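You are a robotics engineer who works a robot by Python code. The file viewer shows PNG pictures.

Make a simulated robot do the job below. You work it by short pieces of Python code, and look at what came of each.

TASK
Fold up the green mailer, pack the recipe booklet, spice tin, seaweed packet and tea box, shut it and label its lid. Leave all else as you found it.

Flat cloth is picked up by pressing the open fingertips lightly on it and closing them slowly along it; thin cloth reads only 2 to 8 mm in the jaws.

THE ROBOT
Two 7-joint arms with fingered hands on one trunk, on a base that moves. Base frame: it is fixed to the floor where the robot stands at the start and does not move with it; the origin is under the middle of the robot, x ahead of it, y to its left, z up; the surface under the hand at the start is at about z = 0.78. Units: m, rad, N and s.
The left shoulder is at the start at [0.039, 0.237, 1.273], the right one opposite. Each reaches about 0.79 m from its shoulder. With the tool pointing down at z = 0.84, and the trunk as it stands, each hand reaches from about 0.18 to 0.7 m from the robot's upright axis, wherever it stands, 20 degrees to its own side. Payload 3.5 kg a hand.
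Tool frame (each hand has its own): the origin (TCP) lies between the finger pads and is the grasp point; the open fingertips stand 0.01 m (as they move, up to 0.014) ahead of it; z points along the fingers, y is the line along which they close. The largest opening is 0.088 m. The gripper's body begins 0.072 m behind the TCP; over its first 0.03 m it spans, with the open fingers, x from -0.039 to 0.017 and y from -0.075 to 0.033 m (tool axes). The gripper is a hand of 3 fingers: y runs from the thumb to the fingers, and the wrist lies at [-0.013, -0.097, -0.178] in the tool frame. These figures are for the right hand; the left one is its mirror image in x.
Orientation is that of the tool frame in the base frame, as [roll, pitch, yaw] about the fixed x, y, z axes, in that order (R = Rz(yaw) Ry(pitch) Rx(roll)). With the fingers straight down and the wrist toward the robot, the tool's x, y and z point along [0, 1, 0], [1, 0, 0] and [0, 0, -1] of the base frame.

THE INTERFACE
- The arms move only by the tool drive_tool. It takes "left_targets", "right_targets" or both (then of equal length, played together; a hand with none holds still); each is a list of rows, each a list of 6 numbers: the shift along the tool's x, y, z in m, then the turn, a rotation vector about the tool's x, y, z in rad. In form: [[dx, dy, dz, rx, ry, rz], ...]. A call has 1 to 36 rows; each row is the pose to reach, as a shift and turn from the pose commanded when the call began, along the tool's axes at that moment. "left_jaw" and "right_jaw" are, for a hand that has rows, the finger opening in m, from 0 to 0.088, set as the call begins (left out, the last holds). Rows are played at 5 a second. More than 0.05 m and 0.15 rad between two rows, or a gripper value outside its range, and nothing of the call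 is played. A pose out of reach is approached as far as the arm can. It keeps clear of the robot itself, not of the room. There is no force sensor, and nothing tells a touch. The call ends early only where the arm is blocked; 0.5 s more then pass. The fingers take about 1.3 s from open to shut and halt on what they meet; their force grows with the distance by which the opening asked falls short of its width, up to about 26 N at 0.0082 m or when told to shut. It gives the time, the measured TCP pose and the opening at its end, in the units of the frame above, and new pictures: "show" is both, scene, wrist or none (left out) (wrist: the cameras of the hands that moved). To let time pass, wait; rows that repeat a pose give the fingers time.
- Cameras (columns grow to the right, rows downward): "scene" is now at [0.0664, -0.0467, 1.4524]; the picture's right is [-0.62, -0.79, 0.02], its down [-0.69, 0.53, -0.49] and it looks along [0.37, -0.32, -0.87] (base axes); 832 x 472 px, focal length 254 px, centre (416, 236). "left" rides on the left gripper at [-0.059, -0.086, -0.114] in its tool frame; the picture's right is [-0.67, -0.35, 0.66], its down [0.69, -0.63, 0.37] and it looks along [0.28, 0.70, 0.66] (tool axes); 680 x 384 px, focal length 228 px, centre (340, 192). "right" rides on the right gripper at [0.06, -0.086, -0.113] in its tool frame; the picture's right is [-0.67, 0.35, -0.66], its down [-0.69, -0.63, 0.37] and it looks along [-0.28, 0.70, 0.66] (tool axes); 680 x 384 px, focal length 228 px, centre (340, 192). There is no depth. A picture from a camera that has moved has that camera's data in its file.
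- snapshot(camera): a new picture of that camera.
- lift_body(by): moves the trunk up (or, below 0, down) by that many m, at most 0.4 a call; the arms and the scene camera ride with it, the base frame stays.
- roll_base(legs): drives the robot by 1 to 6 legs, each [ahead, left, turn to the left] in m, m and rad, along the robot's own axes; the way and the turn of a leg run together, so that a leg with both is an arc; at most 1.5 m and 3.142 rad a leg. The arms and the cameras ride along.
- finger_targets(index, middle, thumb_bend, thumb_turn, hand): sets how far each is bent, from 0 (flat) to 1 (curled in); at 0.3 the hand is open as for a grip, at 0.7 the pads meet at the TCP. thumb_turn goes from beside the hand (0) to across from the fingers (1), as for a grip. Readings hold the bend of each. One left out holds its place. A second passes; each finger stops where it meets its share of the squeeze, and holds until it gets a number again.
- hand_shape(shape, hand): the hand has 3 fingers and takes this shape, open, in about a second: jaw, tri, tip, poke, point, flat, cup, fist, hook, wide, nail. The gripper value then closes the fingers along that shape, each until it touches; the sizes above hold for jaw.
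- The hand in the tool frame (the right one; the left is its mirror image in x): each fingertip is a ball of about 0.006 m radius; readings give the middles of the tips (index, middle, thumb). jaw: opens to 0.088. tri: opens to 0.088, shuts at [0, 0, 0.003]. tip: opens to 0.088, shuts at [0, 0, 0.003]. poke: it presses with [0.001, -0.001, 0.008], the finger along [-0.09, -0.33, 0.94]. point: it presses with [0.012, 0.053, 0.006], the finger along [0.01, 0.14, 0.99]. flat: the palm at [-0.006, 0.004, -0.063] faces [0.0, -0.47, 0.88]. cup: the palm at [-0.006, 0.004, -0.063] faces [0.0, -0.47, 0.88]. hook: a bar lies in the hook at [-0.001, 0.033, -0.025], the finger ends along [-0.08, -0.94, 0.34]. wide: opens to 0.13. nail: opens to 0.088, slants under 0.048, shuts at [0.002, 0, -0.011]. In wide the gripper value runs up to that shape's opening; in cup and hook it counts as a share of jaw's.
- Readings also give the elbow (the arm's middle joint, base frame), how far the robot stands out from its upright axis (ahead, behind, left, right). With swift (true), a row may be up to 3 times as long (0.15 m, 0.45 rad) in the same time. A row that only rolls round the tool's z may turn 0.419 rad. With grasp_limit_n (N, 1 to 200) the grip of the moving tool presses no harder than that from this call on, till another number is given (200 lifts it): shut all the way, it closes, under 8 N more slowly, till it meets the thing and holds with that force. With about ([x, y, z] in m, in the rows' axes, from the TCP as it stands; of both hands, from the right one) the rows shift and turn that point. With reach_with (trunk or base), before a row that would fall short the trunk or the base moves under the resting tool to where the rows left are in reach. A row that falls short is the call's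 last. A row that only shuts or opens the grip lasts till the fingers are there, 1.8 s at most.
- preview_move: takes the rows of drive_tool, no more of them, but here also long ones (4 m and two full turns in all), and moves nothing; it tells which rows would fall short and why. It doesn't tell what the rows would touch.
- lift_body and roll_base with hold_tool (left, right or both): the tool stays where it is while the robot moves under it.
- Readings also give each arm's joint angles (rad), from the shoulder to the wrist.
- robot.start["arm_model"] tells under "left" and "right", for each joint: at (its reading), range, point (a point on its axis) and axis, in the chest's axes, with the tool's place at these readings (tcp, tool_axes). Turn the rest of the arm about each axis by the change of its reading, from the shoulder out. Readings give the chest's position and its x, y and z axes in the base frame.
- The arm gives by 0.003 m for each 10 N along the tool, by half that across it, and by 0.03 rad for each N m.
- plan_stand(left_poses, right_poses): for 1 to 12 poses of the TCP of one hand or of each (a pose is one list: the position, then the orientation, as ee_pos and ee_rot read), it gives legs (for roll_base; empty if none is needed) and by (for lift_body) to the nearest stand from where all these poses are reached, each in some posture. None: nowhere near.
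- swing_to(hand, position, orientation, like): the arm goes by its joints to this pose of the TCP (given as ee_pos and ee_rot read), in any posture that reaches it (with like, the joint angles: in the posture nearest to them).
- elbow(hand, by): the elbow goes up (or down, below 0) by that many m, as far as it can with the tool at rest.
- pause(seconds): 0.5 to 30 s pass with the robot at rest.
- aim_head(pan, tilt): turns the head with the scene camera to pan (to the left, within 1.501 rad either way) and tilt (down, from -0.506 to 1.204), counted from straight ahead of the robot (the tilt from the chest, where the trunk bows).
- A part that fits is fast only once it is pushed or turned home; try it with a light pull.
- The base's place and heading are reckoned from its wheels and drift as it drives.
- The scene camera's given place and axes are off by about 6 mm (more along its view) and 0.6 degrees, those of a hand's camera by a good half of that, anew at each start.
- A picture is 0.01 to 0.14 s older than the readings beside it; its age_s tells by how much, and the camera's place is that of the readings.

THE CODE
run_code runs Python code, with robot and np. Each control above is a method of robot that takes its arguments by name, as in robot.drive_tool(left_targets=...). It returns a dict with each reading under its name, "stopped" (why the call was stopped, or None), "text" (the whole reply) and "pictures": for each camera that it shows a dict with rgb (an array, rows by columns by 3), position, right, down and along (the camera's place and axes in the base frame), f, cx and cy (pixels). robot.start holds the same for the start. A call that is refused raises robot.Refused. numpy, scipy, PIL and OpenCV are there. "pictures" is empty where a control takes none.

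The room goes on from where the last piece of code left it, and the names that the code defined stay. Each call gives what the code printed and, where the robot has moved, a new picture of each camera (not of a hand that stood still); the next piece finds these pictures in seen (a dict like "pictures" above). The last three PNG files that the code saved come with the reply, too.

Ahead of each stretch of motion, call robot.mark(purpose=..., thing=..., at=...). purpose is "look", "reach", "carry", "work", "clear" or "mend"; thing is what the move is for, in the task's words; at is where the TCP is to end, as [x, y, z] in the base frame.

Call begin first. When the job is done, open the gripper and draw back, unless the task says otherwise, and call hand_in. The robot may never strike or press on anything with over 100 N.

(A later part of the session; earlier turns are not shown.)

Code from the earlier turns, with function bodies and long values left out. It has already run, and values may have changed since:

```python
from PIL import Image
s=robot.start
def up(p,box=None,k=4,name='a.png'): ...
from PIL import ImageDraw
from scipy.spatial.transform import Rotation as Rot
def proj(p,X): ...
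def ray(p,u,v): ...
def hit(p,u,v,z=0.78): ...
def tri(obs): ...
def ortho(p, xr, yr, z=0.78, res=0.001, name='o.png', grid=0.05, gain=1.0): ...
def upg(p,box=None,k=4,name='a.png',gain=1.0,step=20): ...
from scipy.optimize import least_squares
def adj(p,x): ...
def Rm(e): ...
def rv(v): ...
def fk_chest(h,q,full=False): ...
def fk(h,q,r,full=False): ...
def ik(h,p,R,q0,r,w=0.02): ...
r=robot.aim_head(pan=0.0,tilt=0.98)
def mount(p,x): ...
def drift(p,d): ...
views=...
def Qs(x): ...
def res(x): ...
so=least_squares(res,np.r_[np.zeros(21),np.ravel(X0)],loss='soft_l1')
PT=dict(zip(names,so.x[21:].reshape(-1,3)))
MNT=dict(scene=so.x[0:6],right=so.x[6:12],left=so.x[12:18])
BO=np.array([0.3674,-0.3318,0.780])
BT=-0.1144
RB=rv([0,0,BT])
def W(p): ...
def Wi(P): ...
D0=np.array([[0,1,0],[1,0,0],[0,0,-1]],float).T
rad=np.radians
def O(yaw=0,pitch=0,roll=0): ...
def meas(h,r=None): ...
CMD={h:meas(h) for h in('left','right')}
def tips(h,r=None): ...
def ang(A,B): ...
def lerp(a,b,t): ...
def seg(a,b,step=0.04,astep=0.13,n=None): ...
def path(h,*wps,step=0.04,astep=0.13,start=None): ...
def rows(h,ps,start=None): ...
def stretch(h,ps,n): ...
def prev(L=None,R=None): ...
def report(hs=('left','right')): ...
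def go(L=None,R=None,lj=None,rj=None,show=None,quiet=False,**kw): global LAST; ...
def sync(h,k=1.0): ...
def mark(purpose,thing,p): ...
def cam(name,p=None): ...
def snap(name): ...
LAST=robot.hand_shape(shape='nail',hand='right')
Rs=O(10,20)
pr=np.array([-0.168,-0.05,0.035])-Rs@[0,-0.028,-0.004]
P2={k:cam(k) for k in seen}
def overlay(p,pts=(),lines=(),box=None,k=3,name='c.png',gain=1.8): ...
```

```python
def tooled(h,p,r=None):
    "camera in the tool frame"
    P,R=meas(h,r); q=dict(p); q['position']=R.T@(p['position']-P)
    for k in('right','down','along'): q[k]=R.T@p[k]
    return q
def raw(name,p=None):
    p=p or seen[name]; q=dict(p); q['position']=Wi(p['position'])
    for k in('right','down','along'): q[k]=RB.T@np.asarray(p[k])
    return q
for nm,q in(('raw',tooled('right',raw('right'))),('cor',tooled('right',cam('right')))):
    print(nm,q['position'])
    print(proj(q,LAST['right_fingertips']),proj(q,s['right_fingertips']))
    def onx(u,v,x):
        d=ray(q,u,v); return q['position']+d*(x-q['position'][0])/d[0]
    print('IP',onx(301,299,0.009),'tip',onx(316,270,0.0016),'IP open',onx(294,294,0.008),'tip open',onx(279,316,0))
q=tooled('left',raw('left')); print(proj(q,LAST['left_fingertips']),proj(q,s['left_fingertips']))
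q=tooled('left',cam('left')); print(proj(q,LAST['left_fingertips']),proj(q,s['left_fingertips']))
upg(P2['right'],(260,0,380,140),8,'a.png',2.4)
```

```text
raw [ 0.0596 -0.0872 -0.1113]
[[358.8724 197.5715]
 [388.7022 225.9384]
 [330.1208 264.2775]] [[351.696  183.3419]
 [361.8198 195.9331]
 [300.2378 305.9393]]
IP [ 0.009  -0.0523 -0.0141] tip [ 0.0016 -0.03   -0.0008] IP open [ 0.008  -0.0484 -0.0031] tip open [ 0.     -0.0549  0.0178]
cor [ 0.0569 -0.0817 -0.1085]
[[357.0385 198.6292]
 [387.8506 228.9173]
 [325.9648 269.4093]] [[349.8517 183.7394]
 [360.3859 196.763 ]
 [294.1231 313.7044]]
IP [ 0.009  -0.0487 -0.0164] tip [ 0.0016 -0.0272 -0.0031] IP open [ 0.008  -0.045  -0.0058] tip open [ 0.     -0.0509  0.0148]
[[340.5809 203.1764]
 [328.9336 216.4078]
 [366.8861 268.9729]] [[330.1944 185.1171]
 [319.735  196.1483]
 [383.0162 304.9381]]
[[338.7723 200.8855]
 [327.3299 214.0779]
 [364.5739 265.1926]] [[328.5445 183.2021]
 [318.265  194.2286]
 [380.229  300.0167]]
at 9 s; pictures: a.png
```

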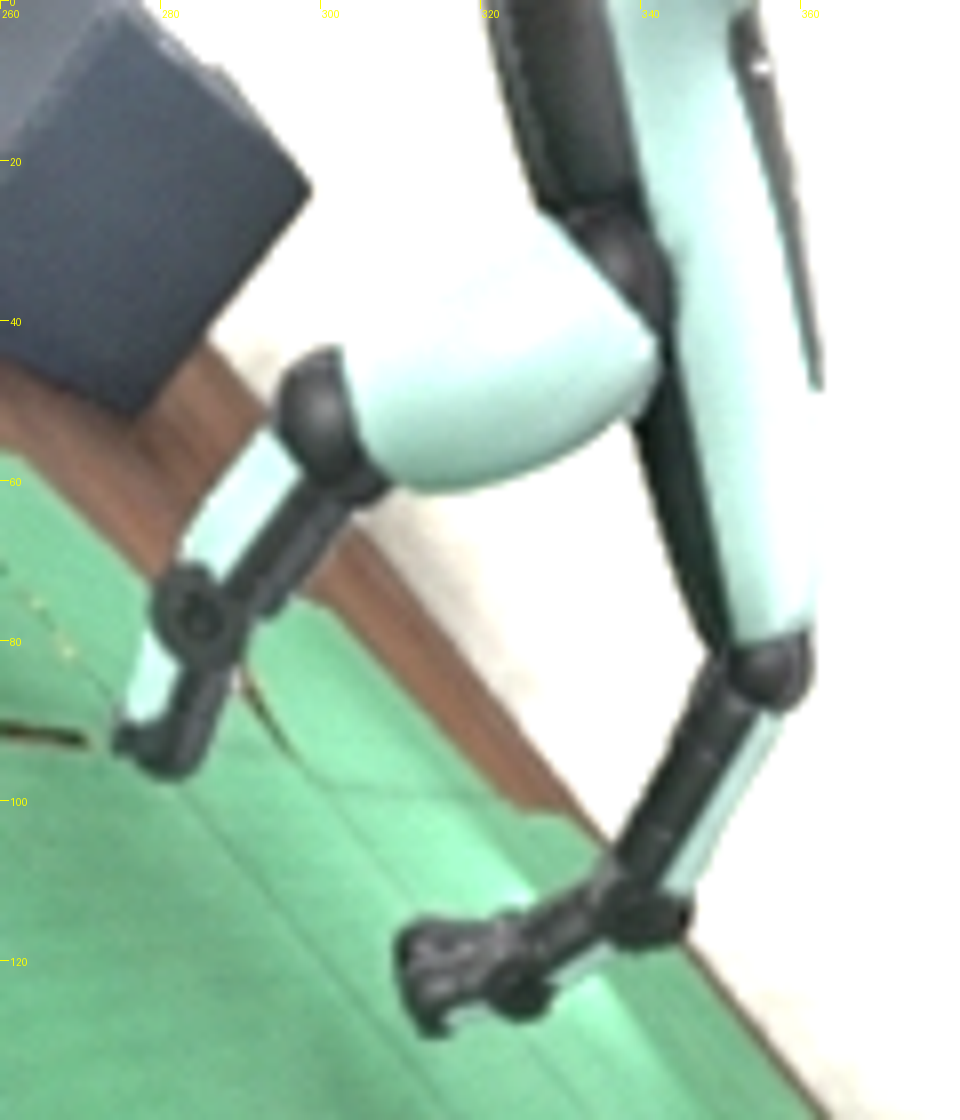

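```python
S2raw=dict(seen); r2=LAST
R2=dict(FL=(187.5,78.5),sFL=(222,87),sBL=(264,92),fwR=(353,350.5),RIn=(453,373),fwL=(81,65))
L2=dict(sBL=(342,321),sFL=(462,331),FL=(556,351),BL=(307,325),sFR=(412,58),sBR=(348,101),FR=(451,28),c0=(274,112))
views=views[:6]+[(S2raw['right'],1,0,R2),(S2raw['left'],2,0,L2)]
TIPO={1:[([0.0053,0.0489,0.002],(342.5,186)),([-0.0093,0.0495,0.0039],(354,199)),([-0.0002,-0.0498,0.001],(281,316)),([0.0013,0.0282,-0.011],(349,201)),([0.0016,-0.0284,-0.0126],(317,269))],
      2:[([-0.0044,0.0494,0.0022],(329.3,186.5)),([0.0096,0.0507,0.0033],(319,199)),([-0.0005,-0.0498,-0.0002],(382,307)),([-0.0049,0.0267,0.0026],(339.5,205)),([0.0093,0.0259,0.003],(328,217.5)),([0.0003,-0.0271,0.0032],(365,269))]}
TC={1:tooled('right',raw('right')),2:tooled('left',raw('left'))}
names=sorted({k for v in views for k in v[3] if sum(k in w[3] for w in views)>1})
X0=[PT[k] for k in names]
def res(x):
    r=[];Q=Qs(x);X=x[21:].reshape(-1,3)
    for j,k in enumerate(names):
        for q,v in zip(Q,views):
            if k in v[3]: r+=list((proj(q,X[j])-v[3][k])/(0.5 if v[1]==0 else 0.9))
    for i,sg in enumerate((1,.55,.55)):
        r+=list(x[6*i:6*i+3]/(np.array([0.005,0.005,0.015])*sg))+list(x[6*i+3:6*i+6]/(0.007*sg))
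    for i in(1,2):
        q=mount(TC[i],x[6*i:6*i+6])
        for X_,uv in TIPO[i]: r+=list((proj(q,X_)-uv)/1.2)
    r+=list(x[18:21]/[0.005,0.005,0.01])
    zs=[X[names.index(k),2] for k in names if k[0] not in 'ldc' or k in('dL','dR','lidL','lidR')]
    r+=[(z-np.mean(zs))/0.0007 for z in zs]
    return np.array(r)
so=least_squares(res,np.r_[so.x[:21],np.ravel(X0)],loss='soft_l1')
print(so.cost,so.x[:18].reshape(3,6),so.x[18:21])
PT=dict(zip(names,so.x[21:].reshape(-1,3)))
MNT=dict(scene=so.x[0:6],right=so.x[6:12],left=so.x[12:18])
for k in names: print(k,Wi(PT[k]))
for i in(1,2):
    q=mount(TC[i],so.x[6*i:6*i+6]); print([np.round(proj(q,X_)-uv,1).tolist() for X_,uv in TIPO[i]])
q=tooled('right',cam('right'))
print('IP',onx(301,299,0.009),'tip',onx(317,269,0.0016),'nail',onx(303,269,0.005),'IP open',onx(294,294,0.008),'tip open',onx(281,316,0),'nail open',onx(277,331,0))
```

```text
40.53905060375705 [[-0.0008  0.0019 -0.0115  0.0027  0.0079 -0.001 ]
 [ 0.007  -0.0018  0.0054 -0.0005  0.0016 -0.0023]
 [ 0.0013 -0.0013 -0.0043  0.0035 -0.0039  0.0044]] [-0.0009 -0.0011  0.0023]
BL [0.0843 0.1203 0.0031]
BR [ 0.0833 -0.1229  0.0036]
FL [-0.0765  0.1204  0.0034]
FR [-0.0781 -0.1228  0.0038]
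LIf [0.0756 0.2775 0.0034]
LIn [-0.0724  0.2767  0.0035]
RIf [ 0.0757 -0.2809  0.0035]
RIn [-0.0701 -0.281   0.003 ]
c0 [ 0.2282 -0.2237  0.0032]
d1 [0.2563 0.2338 0.0672]
d2 [0.2522 0.3514 0.0733]
dL [0.281  0.1771 0.0034]
dR [ 0.2814 -0.1797  0.0036]
eBL [0.1385 0.1938 0.0035]
eBR [ 0.1387 -0.1975  0.0032]
eBRb [ 0.0873 -0.1963  0.0032]
eFRt [-0.1346 -0.197   0.0034]
fwL [-0.1508  0.1196  0.0037]
fwR [-0.1514 -0.1226  0.0037]
hL [0.1584 0.1118 0.0036]
hR [ 0.159  -0.1151  0.0035]
l1 [0.2262 0.254  0.0753]
l2 [0.2251 0.3308 0.0772]
l3 [0.1112 0.3311 0.0736]
l4 [0.1115 0.2537 0.0745]
lidL [0.3112 0.1113 0.0035]
lidR [ 0.311  -0.1138  0.0034]
sBL [0.044  0.1155 0.0036]
sBR [ 0.0438 -0.1189  0.0035]
sFL [-0.0399  0.1156  0.0034]
sFR [-0.0397 -0.119   0.0034]
[[0.4, -0.8], [-0.5, -0.9], [2.5, -1.1], [0.1, -0.8], [-1.4, 1.9]]
[[0.4, 1.2], [0.5, -0.5], [-1.5, -2.6], [0.3, 0.4], [0.5, 0.9], [0.1, 0.6]]
IP [ 0.009  -0.0485 -0.0259] tip [ 0.0016 -0.0274 -0.0131] nail [ 0.005  -0.0284 -0.0053] IP open [ 0.008  -0.0451 -0.0158] tip open [ 0.     -0.0505  0.0025] nail open [ 0.     -0.0573 -0.0012]
at 9 s; pictures: none, as the robot has not moved
```

```python
sh=np.array([0.003,-0.0013,0.0035]); 
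for h in CMD: sync(h,0.5); CMD[h]=(CMD[h][0]-sh,CMD[h][1])
BO=W(sh)
TH=np.array([0.0016,-0.0284,-0.0126])
def at(p,R,t): return (np.asarray(p,float)-R@t,R)
Rs=O(5,12)
mark("reach","green mailer",at((-0.166,-0.05,0.0055),Rs,TH)[0])
go(L=path('left',((0.012,0.06,0.012),O(-60),0.012),((0.012,0.06,0.0072),None,0.003)),
   R=path('right',at((-0.166,-0.05,0.011),Rs,TH)+(0.012,),at((-0.166,-0.05,0.0055),Rs,TH)+(0.003,)),show='wrist')
upg(cam('right',LAST['pictures']['right']),(240,200,380,350),7,'a.png',2.4)
```

```text
t 10.1
left tcp [0.0102 0.059  0.0099] err mm [-1.8 -1.   2.7] rot [-0.   0.1 -0.1] open 0.0405 jaw [0.52, 0.52, 0.51, 1.0]
   tipsW [[0.0192, 0.0334, 0.0073], [0.0312, 0.0412, 0.0069], [-0.0034, 0.0818, 0.0076]] tool [[-0.0049, 0.0267, 0.0026], [0.0093, 0.0259, 0.003], [-0.0004, -0.0266, 0.0023]] q [0.616, 0.483, -0.958, 1.395, 1.162, -0.878, -0.044]
right tcp [-0.1359 -0.0478 -0.0015] err mm [-0.3  1.2 -0.6] rot [ 0.2 -0.3 -0.1] open 0.0442 nail [0.57, 0.93, 0.38, 1.0]
   tipsW [[-0.1109, -0.0444, 0.0153], [-0.146, -0.0558, 0.0361], [-0.1663, -0.0488, 0.0048]] tool [[0.0013, 0.0282, -0.011], [-0.007, -0.0025, -0.0391], [0.0016, -0.0284, -0.0126]] q [-0.134, 0.281, -0.897, 1.88, -0.335, -1.178, 1.346]
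at 10 s; pictures: scene, right, left, a.png
```

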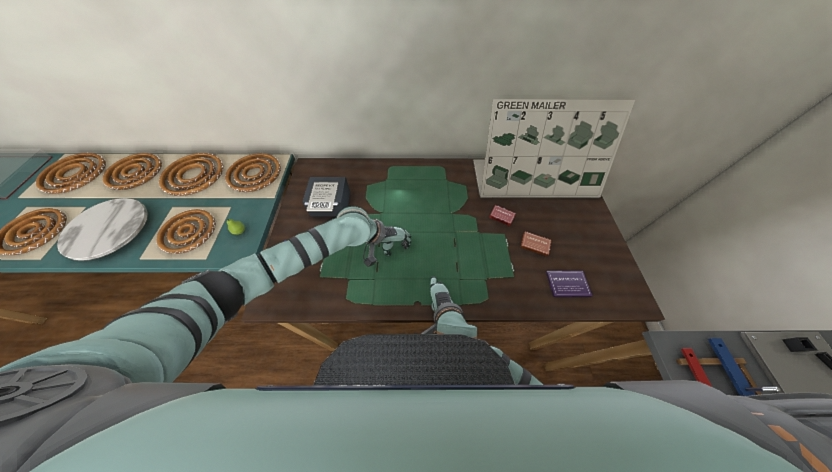

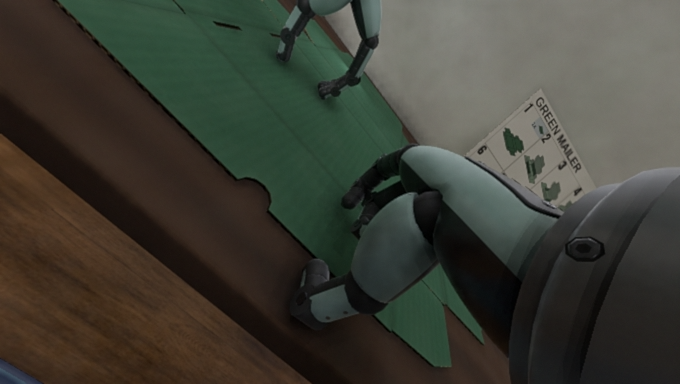

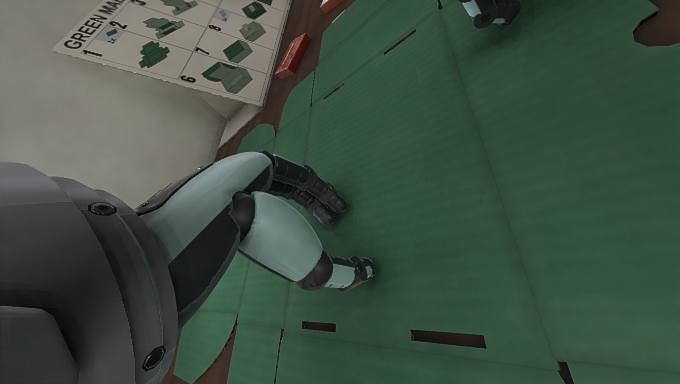

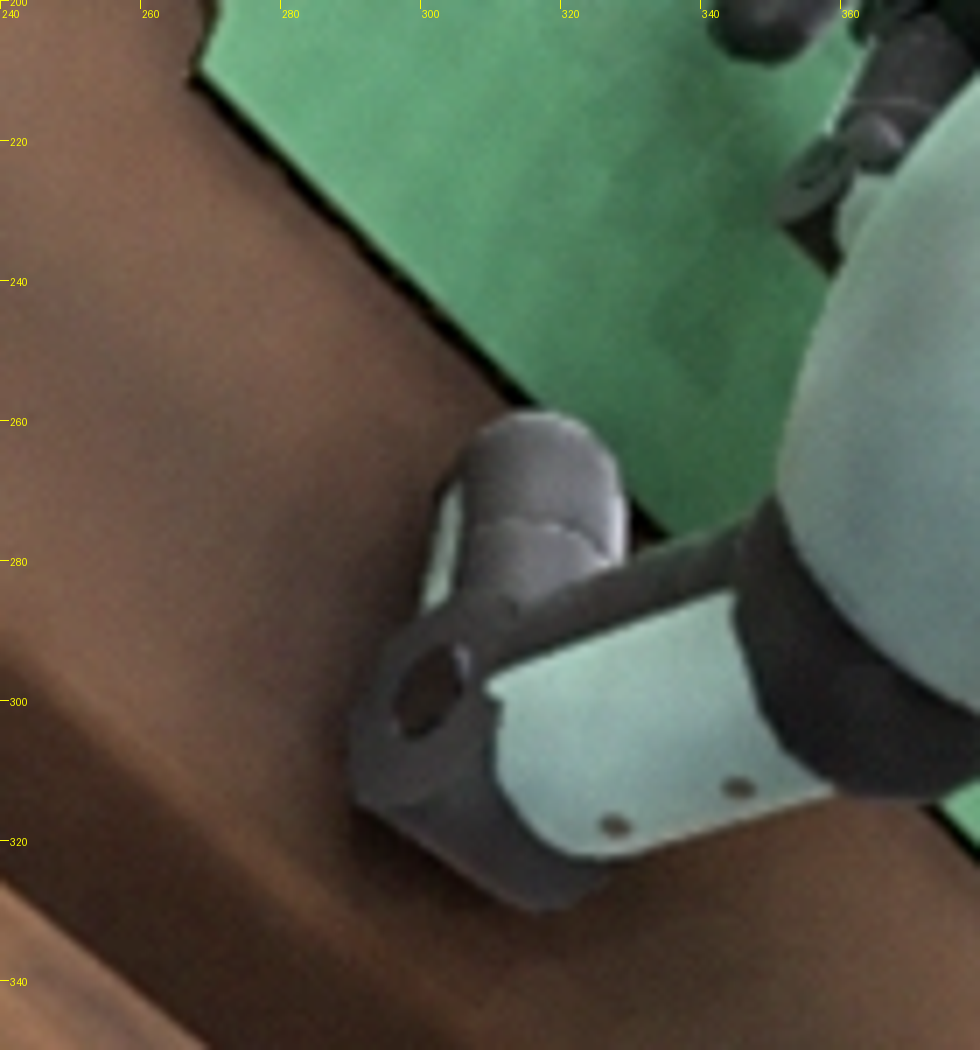

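```python
mark("work","green mailer",at((-0.160,-0.05,0.004),Rs,TH)[0])
go(R=[at((-0.164,-0.05,0.004),Rs,TH),at((-0.161,-0.05,0.004),Rs,TH)],show='wrist')
upg(cam('right',LAST['pictures']['right']),(240,200,380,350),7,'a.png',2.4)
report(['left'])
```

```text
t 10.8
right tcp [-0.1323 -0.0496 -0.0017] err mm [-1.8 -0.7  0.7] rot [ 0.2 -0.2 -0.1] open 0.0442 nail [0.57, 0.93, 0.38, 1.0]
   tipsW [[-0.1073, -0.0462, 0.015], [-0.1424, -0.0576, 0.036], [-0.1628, -0.0506, 0.0046]] tool [[0.0013, 0.0282, -0.011], [-0.007, -0.0025, -0.0391], [0.0016, -0.0284, -0.0126]] q [-0.122, 0.278, -0.89, 1.868, -0.323, -1.175, 1.339]
left tcp [0.0101 0.0587 0.0103] err mm [-1.9 -1.3  3.1] rot [-0.2 -0.1 -0.2] open 0.0392 jaw [0.52, 0.52, 0.51, 1.0]
   tipsW [[0.0185, 0.034, 0.0065], [0.0301, 0.0411, 0.0081], [-0.0034, 0.0816, 0.0079]] tool [[-0.005, 0.0255, 0.0039], [0.0086, 0.0251, 0.0023], [-0.0004, -0.0266, 0.0023]] q [0.616, 0.483, -0.958, 1.395, 1.161, -0.874, -0.047]
at 11 s; pictures: scene, right, a.png
```

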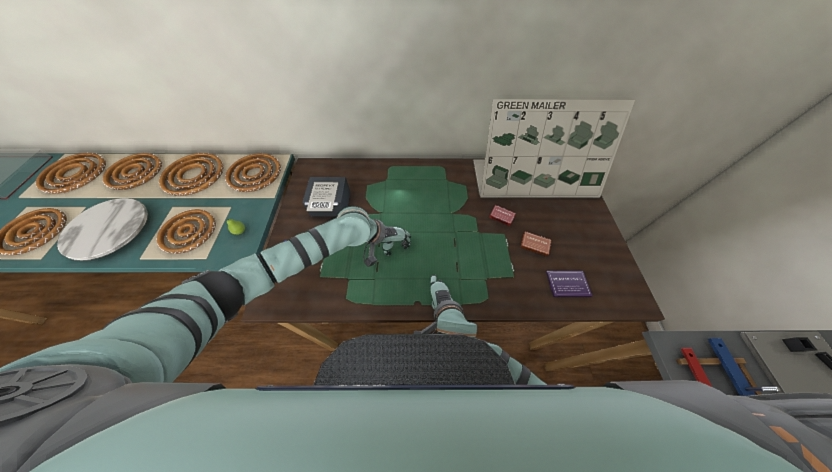

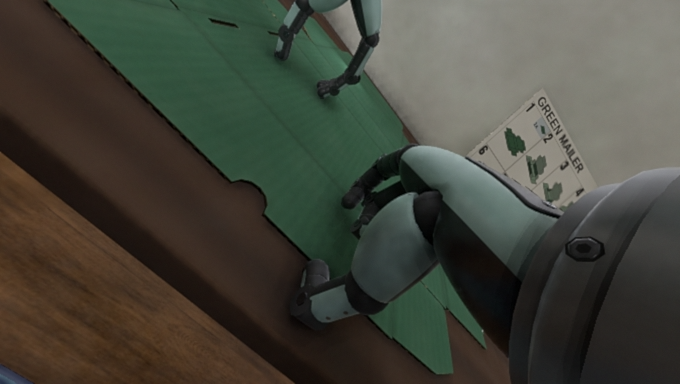

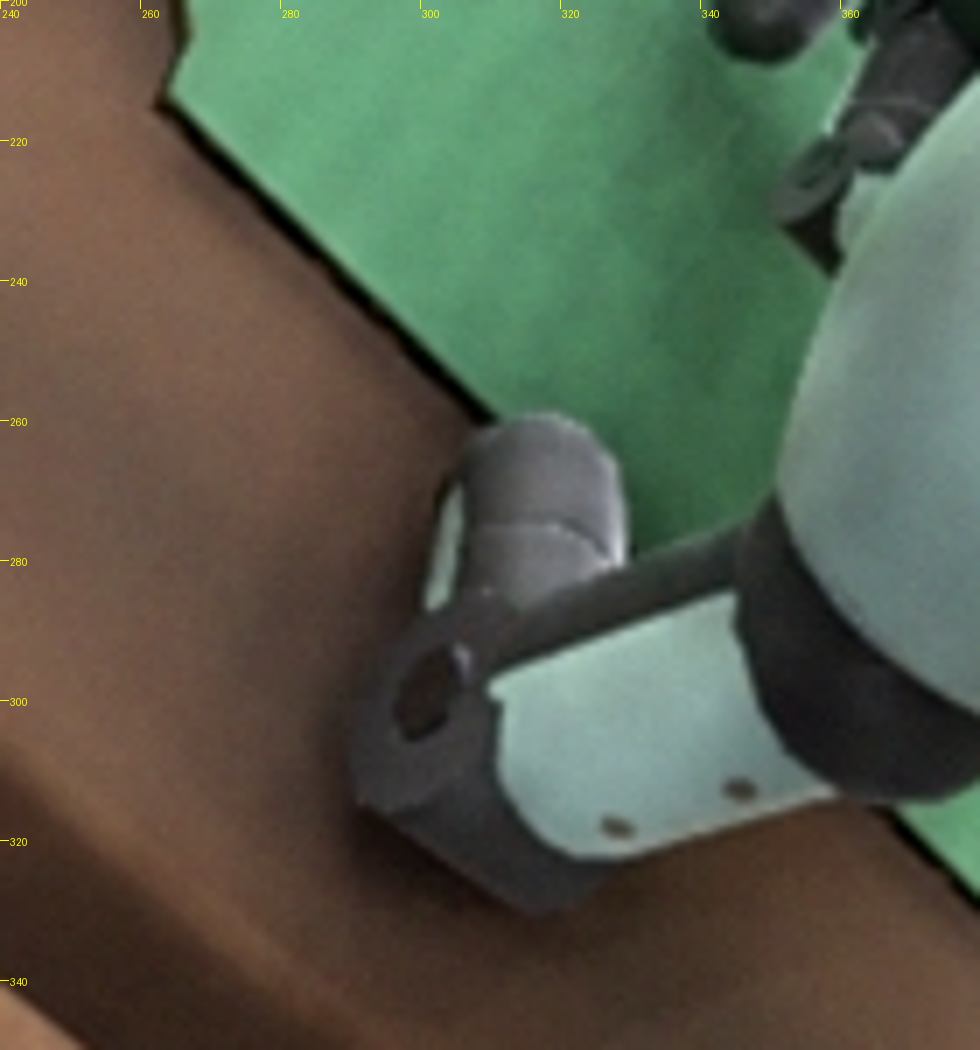

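```python
mark("work","green mailer",at((-0.150,-0.05,0.012),Rs,TH)[0])
go(R=[at((x,-0.05,z),Rs,TH) for x,z in((-0.158,0.0042),(-0.155,0.0042),(-0.1525,0.0045),(-0.1515,0.0065),(-0.151,0.009),(-0.1505,0.013))],show='wrist')
upg(cam('right',LAST['pictures']['right']),(240,200,380,350),7,'a.png',2.4)
report(['left'])
```

```text
t 12.4
right tcp [-0.1205 -0.0498  0.0051] err mm [-0.5 -0.8 -1.5] rot [ 0.2 -0.3  0. ] open 0.0431 nail [0.57, 0.93, 0.38, 1.0]
   tipsW [[-0.0955, -0.0463, 0.0219], [-0.1306, -0.0578, 0.0427], [-0.1499, -0.0521, 0.0099]] tool [[0.0013, 0.0282, -0.011], [-0.007, -0.0025, -0.0391], [0.0002, -0.0278, -0.011]] q [-0.105, 0.267, -0.871, 1.88, -0.288, -1.192, 1.309]
left tcp [0.0106 0.0588 0.01  ] err mm [-1.4 -1.2  2.8] rot [-0.2 -0.  -0.2] open 0.0401 jaw [0.53, 0.52, 0.51, 1.0]
   tipsW [[0.0185, 0.0349, 0.0075], [0.0317, 0.0399, 0.0074], [-0.0029, 0.0817, 0.0076]] tool [[-0.005, 0.0247, 0.0026], [0.0089, 0.0269, 0.0027], [-0.0004, -0.0266, 0.0023]] q [0.616, 0.483, -0.958, 1.395, 1.161, -0.878, -0.045]
at 12 s; pictures: scene, right, a.png
```

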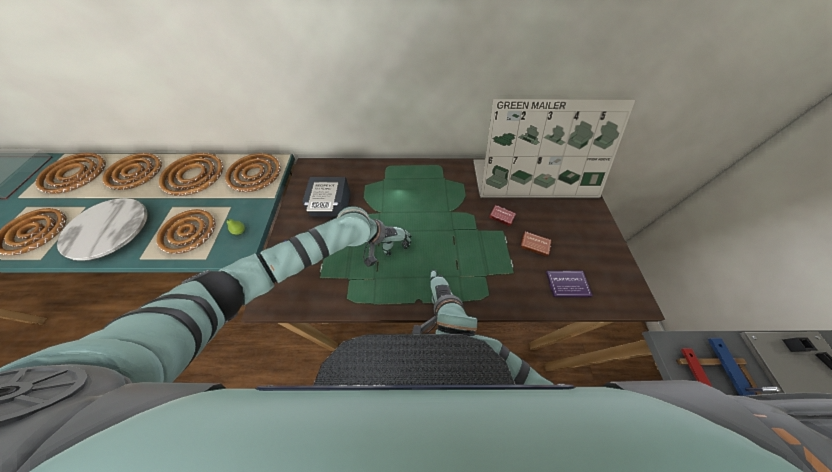

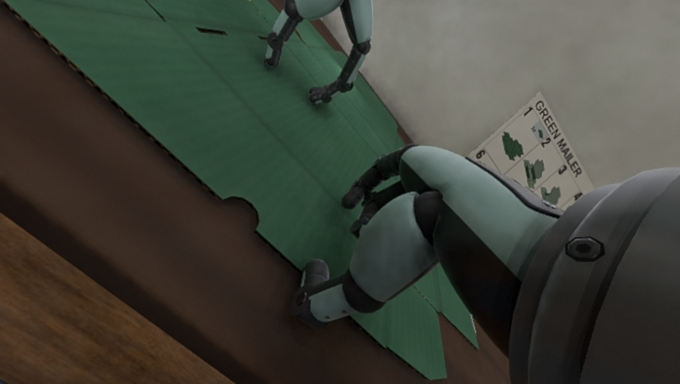

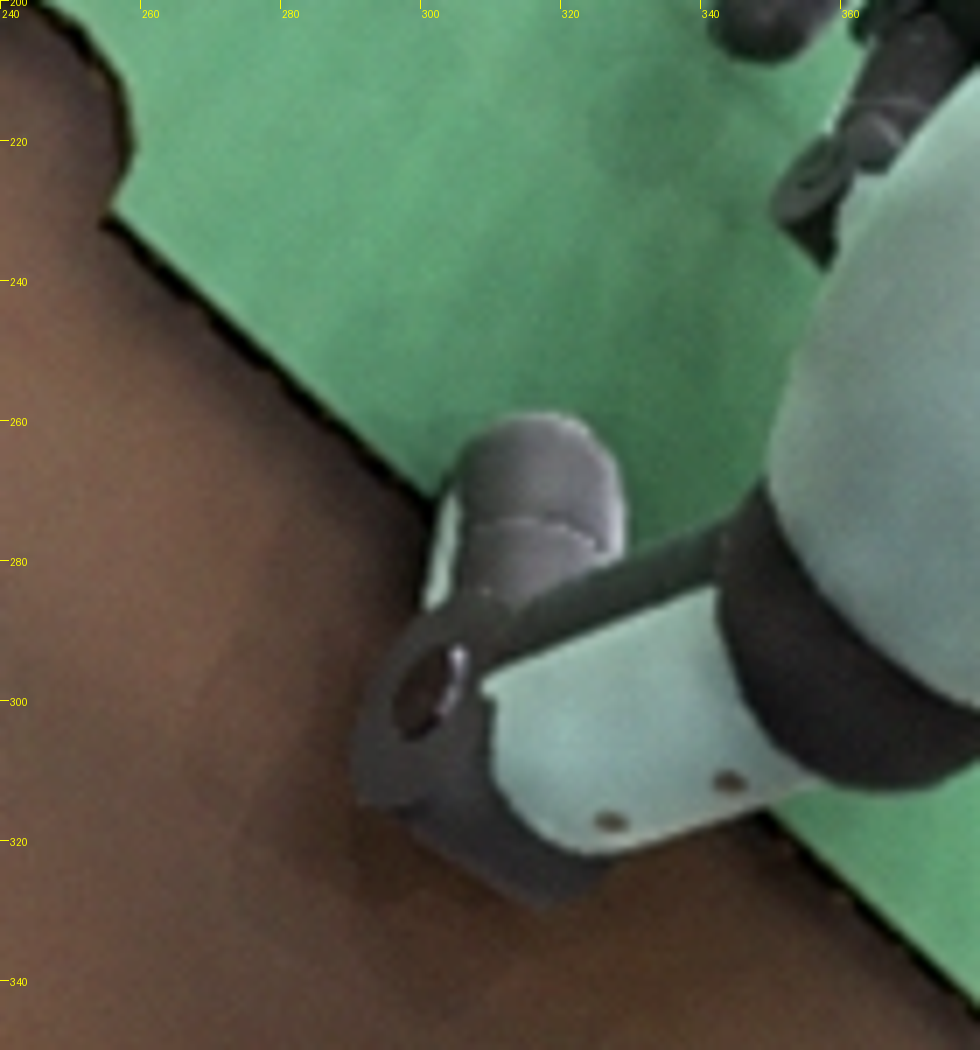

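```python
pl=snap('left'); ps=snap('scene'); pr_=snap('right')
upg(pl,(380,0,680,384),3,'a.png',2.2)
a=ortho(pr_,(-0.22,0.1),(-0.3,0.3),z=0,res=0.0005,name='b.png',gain=2.2)
a=ortho(ps,(-0.22,0.4),(-0.32,0.32),z=0,res=0.0006,name='c.png',gain=1.6)
```

```text
at 12 s; pictures: a.png, b.png, c.png
```

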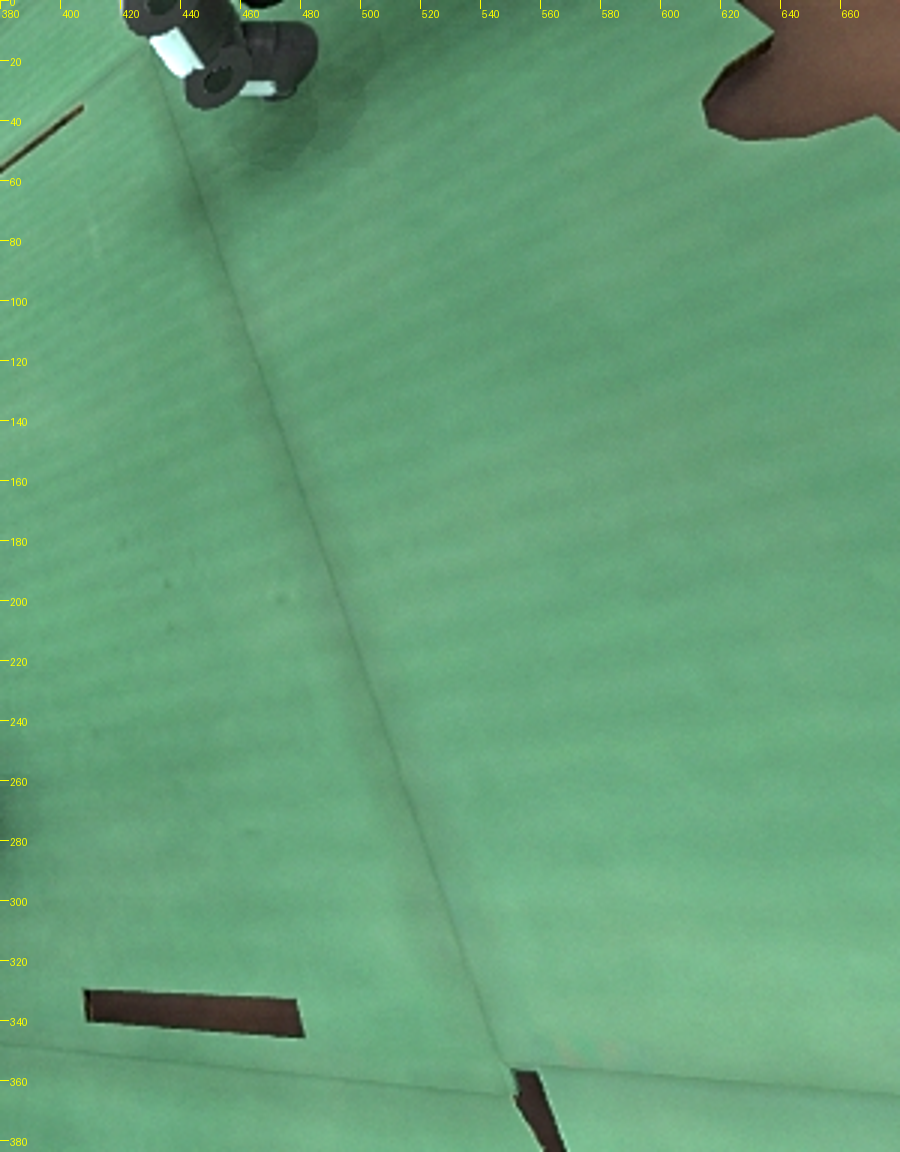

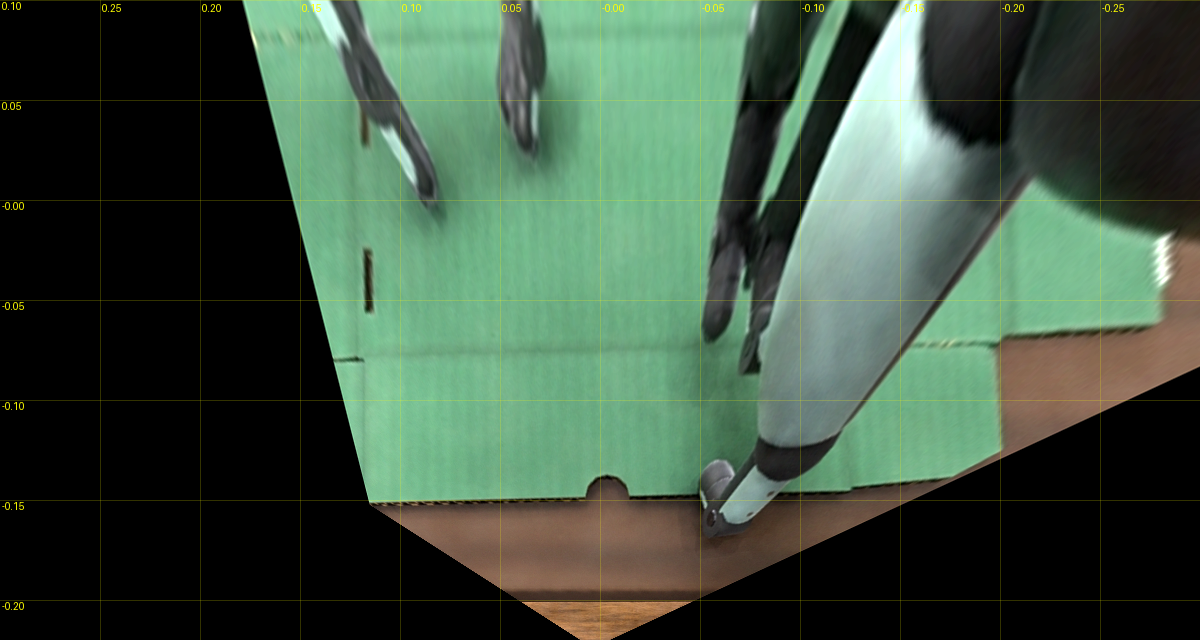

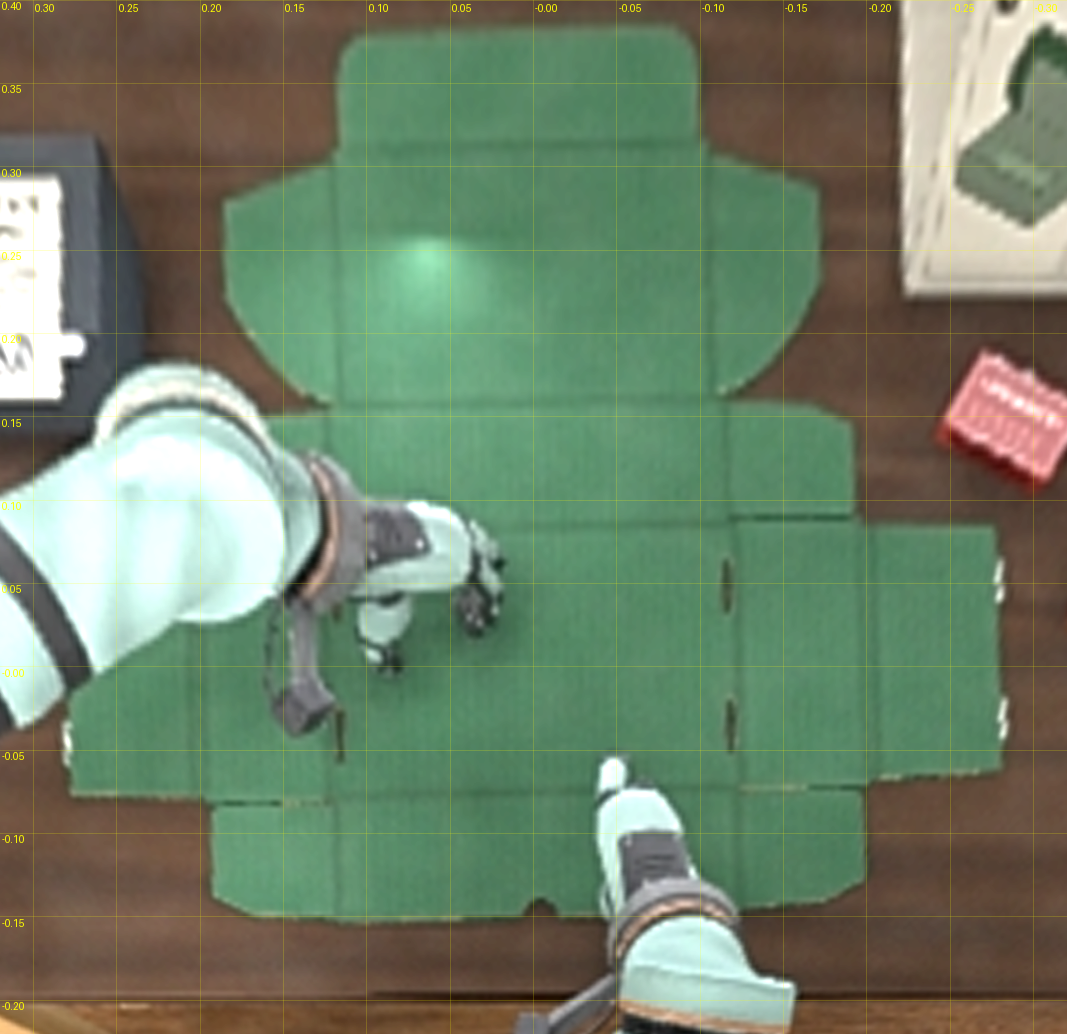

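```python
a=upg(pl,(430,0,500,60),12,None,3.0,10); b=upg(pr_,(250,20,370,115),8,None,3.0,10)
I=Image.new('RGB',(a.width+b.width,760)); I.paste(a,(0,0)); I.paste(b,(a.width,0)); I.save('a.png')
print(proj(pl,tips('right')),proj(pr_,tips('left')))
print(np.linalg.norm(tips('right')[0]-pl['position']),pl['position'])
```

```text
[[477.1987  22.3867]
 [544.086  -86.0027]
 [603.7289 -43.837 ]] [[314.4105  98.8596]
 [315.5026  93.6686]
 [273.0775  61.3213]]
0.1849033644605179 [-0.086   0.1063  0.1258]
at 12 s; pictures: a.png
```

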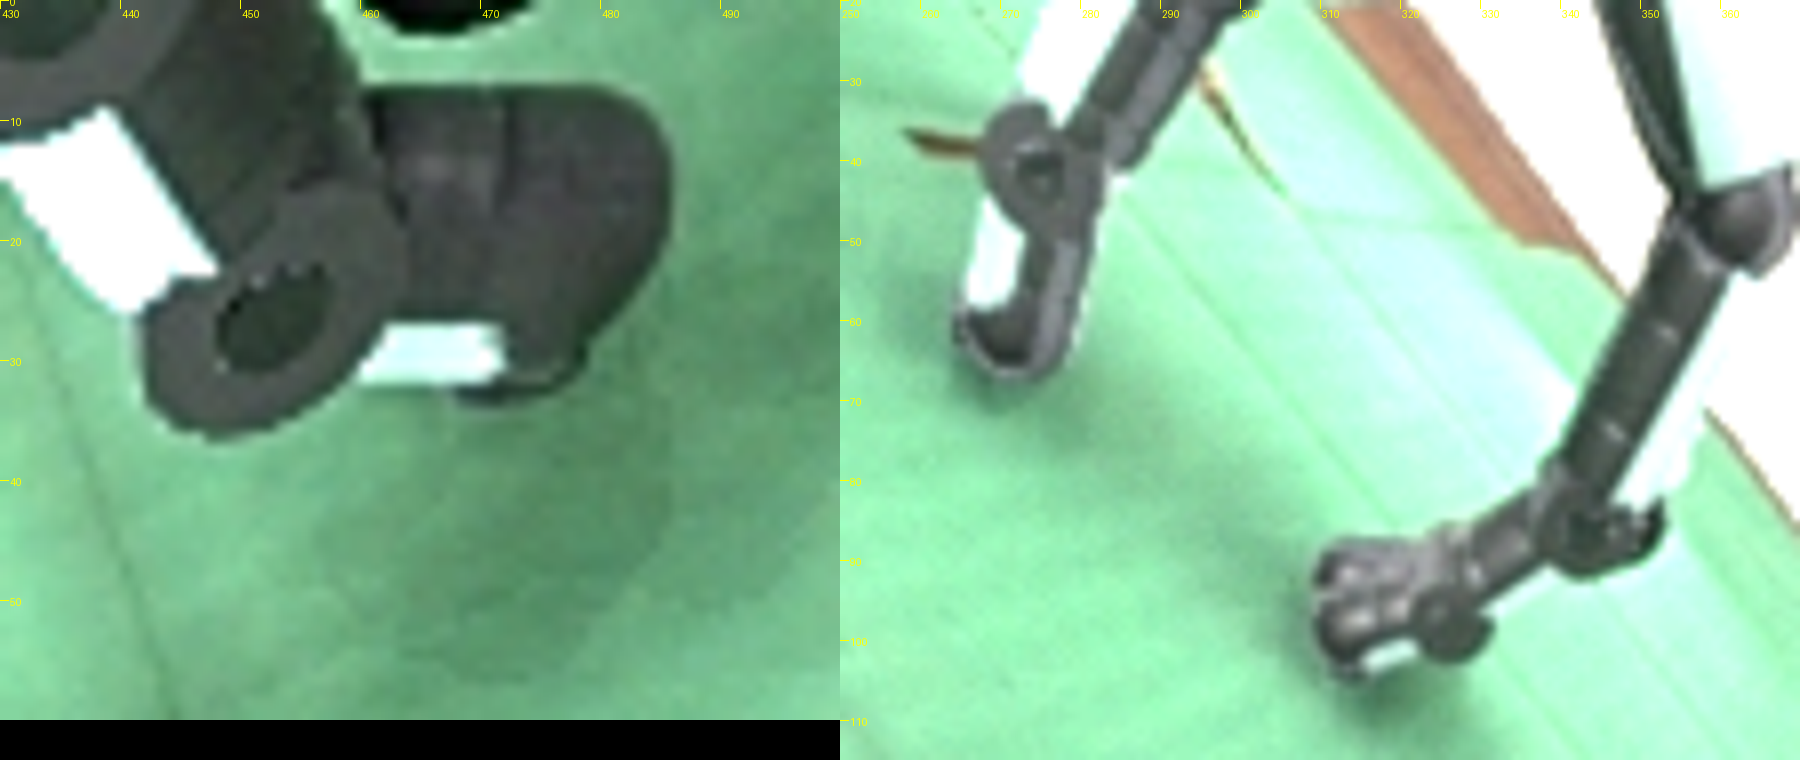

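```python
mark("carry","green mailer",(0.012-0.147,0.06,0.007))
before={h:meas(h) for h in CMD}
LAST=robot.roll_base(legs=[[-0.147,0,0]])
print(LAST['stopped'],LAST['robot x, y, heading'])
for h in CMD:
    m=meas(h); print(h,m[0]-before[h][0])
    CMD[h]=(CMD[h][0]+(m[0]-before[h][0])*[1,1,0],CMD[h][1])
report()
ps=snap('scene'); a=ortho(ps,(-0.36,0.3),(-0.52,0.42),z=0,res=0.0007,name='a.png',gain=1.6)
```

```text
None [-0.203, -0.2606, -0.114]
left [-0.1452  0.0012 -0.0015]
right [-0.1454  0.0009  0.0003]
left tcp [-0.1346  0.0601  0.0085] err mm [-1.4 -1.2  1.3] rot [-0.2  0.1 -0.2] open 0.0401 jaw [0.53, 0.52, 0.52, 1.0]
   tipsW [[-0.1267, 0.0361, 0.006], [-0.1135, 0.0411, 0.0058], [-0.1482, 0.0833, 0.0058]] tool [[-0.005, 0.0247, 0.0026], [0.0089, 0.0269, 0.0027], [-0.0003, -0.027, 0.0026]] q [0.616, 0.483, -0.958, 1.393, 1.162, -0.878, -0.045]
right tcp [-0.2659 -0.0488  0.0054] err mm [-0.5 -0.8 -1.2] rot [ 0.2 -0.3 -0.1] open 0.0435 nail [0.57, 0.93, 0.38, 1.0]
   tipsW [[-0.2409, -0.0454, 0.0222], [-0.276, -0.0568, 0.043], [-0.2965, -0.0519, 0.0099]] tool [[0.0013, 0.0282, -0.011], [-0.007, -0.0025, -0.0391], [-0.0004, -0.0291, -0.0109]] q [-0.103, 0.267, -0.871, 1.878, -0.286, -1.19, 1.309]
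at 14 s; pictures: scene, right, left, a.png
```

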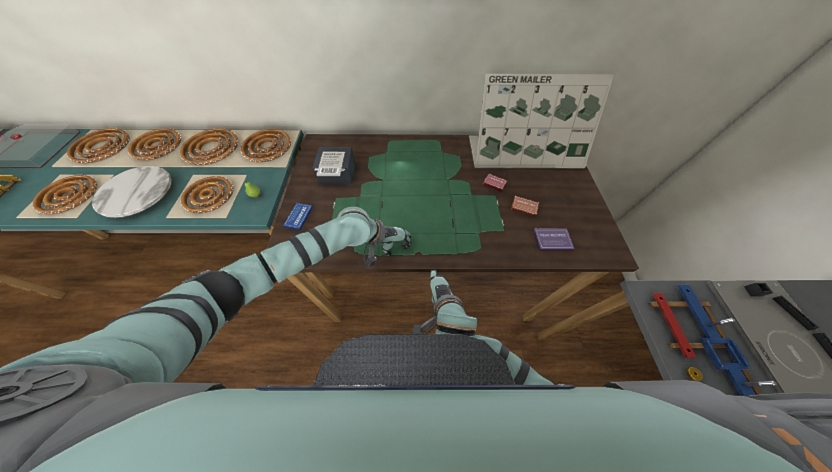

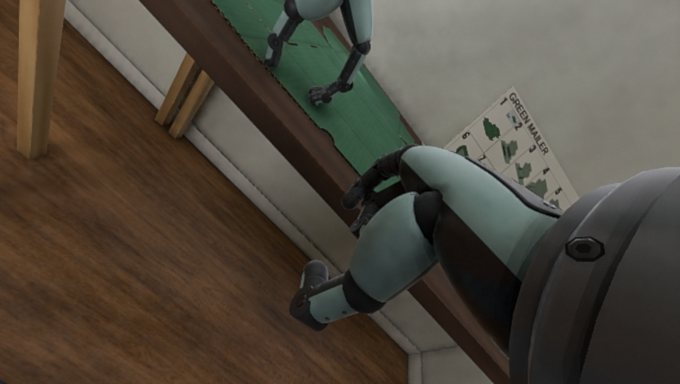

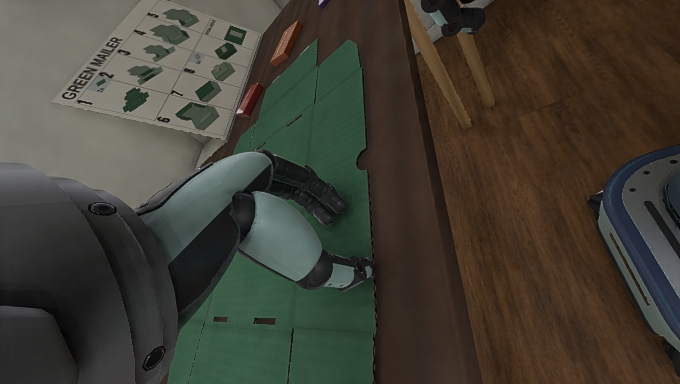

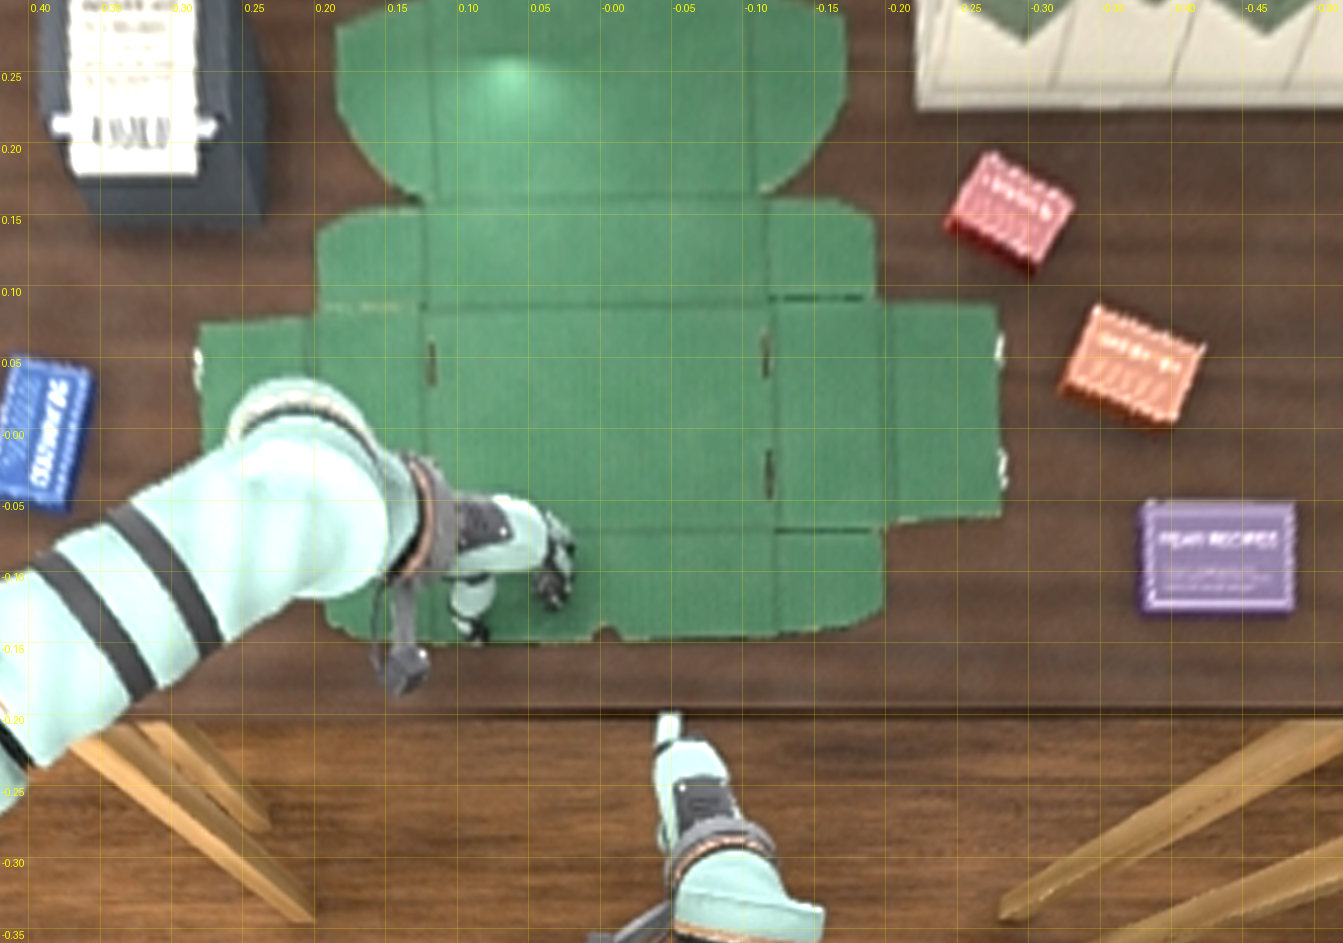

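```python
mark("mend","green mailer",(0.025,0.05,0.004))
go(L=path('left',((-0.115,0.058,0.022),None),((0.0,0.05,0.024),None),((0.025,0.05,0.016),None),((0.025,0.05,0.008),None),((0.025,0.05,0.004),None)))
print(LAST['chest position'])
```

```text
t 15.8
left tcp [0.0015 0.0462 0.0233] err mm [-23.5  -3.8  19.3] rot [-0.3  0.1 -0.1] open 0.0405 jaw [0.53, 0.51, 0.52, 1.0]
   tipsW [[0.0095, 0.0223, 0.0208], [0.0226, 0.0273, 0.0207], [-0.0122, 0.0694, 0.0206]] tool [[-0.005, 0.0247, 0.0026], [0.0089, 0.0269, 0.0027], [-0.0003, -0.027, 0.0026]] q [1.056, 0.075, -0.733, 0.274, 1.691, -0.867, -0.88]
[-0.2214, -0.259, 1.265]
at 16 s; pictures: scene, left
```

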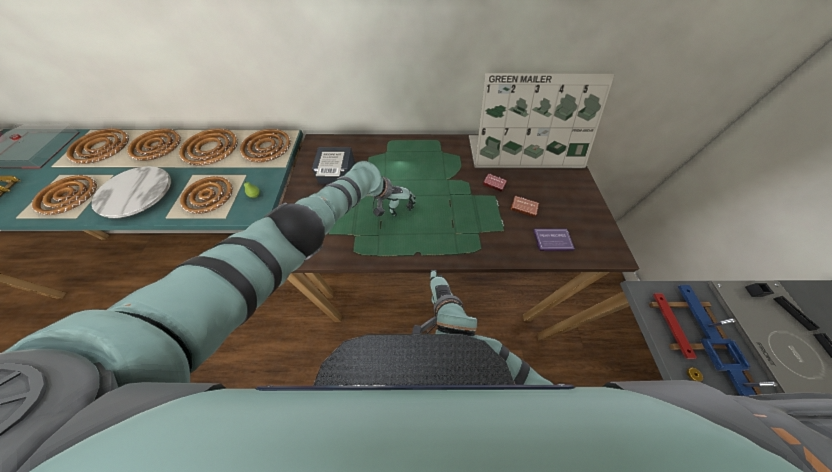

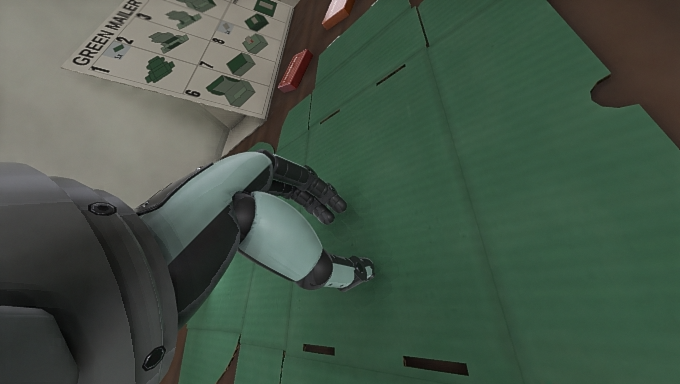

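```python
print(LAST['text'][:400])
sync('left')
for x in (0.02,0.0,-0.02):
    print(x,prev(L=path('left',((x,0.05,0.004),O(-60)))))
print(robot.plan_stand(left_poses=[list(W((0.025,0.05,0.004)))+list(Rot.from_matrix(RB@O(-60)).as_euler('xyz'))]))
```

```text
clock: 15.8
left_ee_pos: [0.377, -0.2877, 0.8068]
left_ee_rot: [3.138, 0.005, 0.408]
left_opening: 0.0405
left_shape: jaw
left_bend: [0.53, 0.51, 0.52, 1.0]
left_fingertips: [[-0.005, 0.0247, 0.0026], [0.0089, 0.0269, 0.0027], [-0.0003, -0.027, 0.0026]]
left_joint angles: [1.056, 0.075, -0.733, 0.274, 1.691, -0.867, -0.88]
left_elbow: [0.1129, -0.1037, 1.1207]
left hand out of reach, approached as
0.02 left hand would fall short: row 1 (row 1: the arm is stretched; short by 0.026 m and 0.0 rad; the last pose is in reach with the trunk moved by -0.1 m; with reach_with the robot looks for a place from which the rows are in reach)
left fingertips at the last pose, as now bent (base frame): [[0.401, -0.309, 0.786], [0.414, -0.304, 0.786], [0.385, -0.259, 0.786]]
0.0 left hand would fall short: row 1 (row 1: the arm is stretched; short by 0.017 m and 0.0 rad; the last pose is in reach with the trunk moved by -0.1 m; with reach_with the robot looks for a place from which the rows are in reach)
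left fingertips at the last pose, as now bent (base frame): [[0.381, -0.306, 0.786], [0.394, -0.302, 0.786], [0.365, -0.257, 0.786]]
-0.02 every row is in reach
left fingertips at the last pose, as now bent (base frame): [[0.361, -0.304, 0.786], [0.374, -0.3, 0.786], [0.345, -0.254, 0.786]]
{'stopped': None, 'text': 'legs: []\nby: -0.3', 'legs': [], 'by': -0.3, 'pictures': {}}
at 16 s; pictures: scene
```

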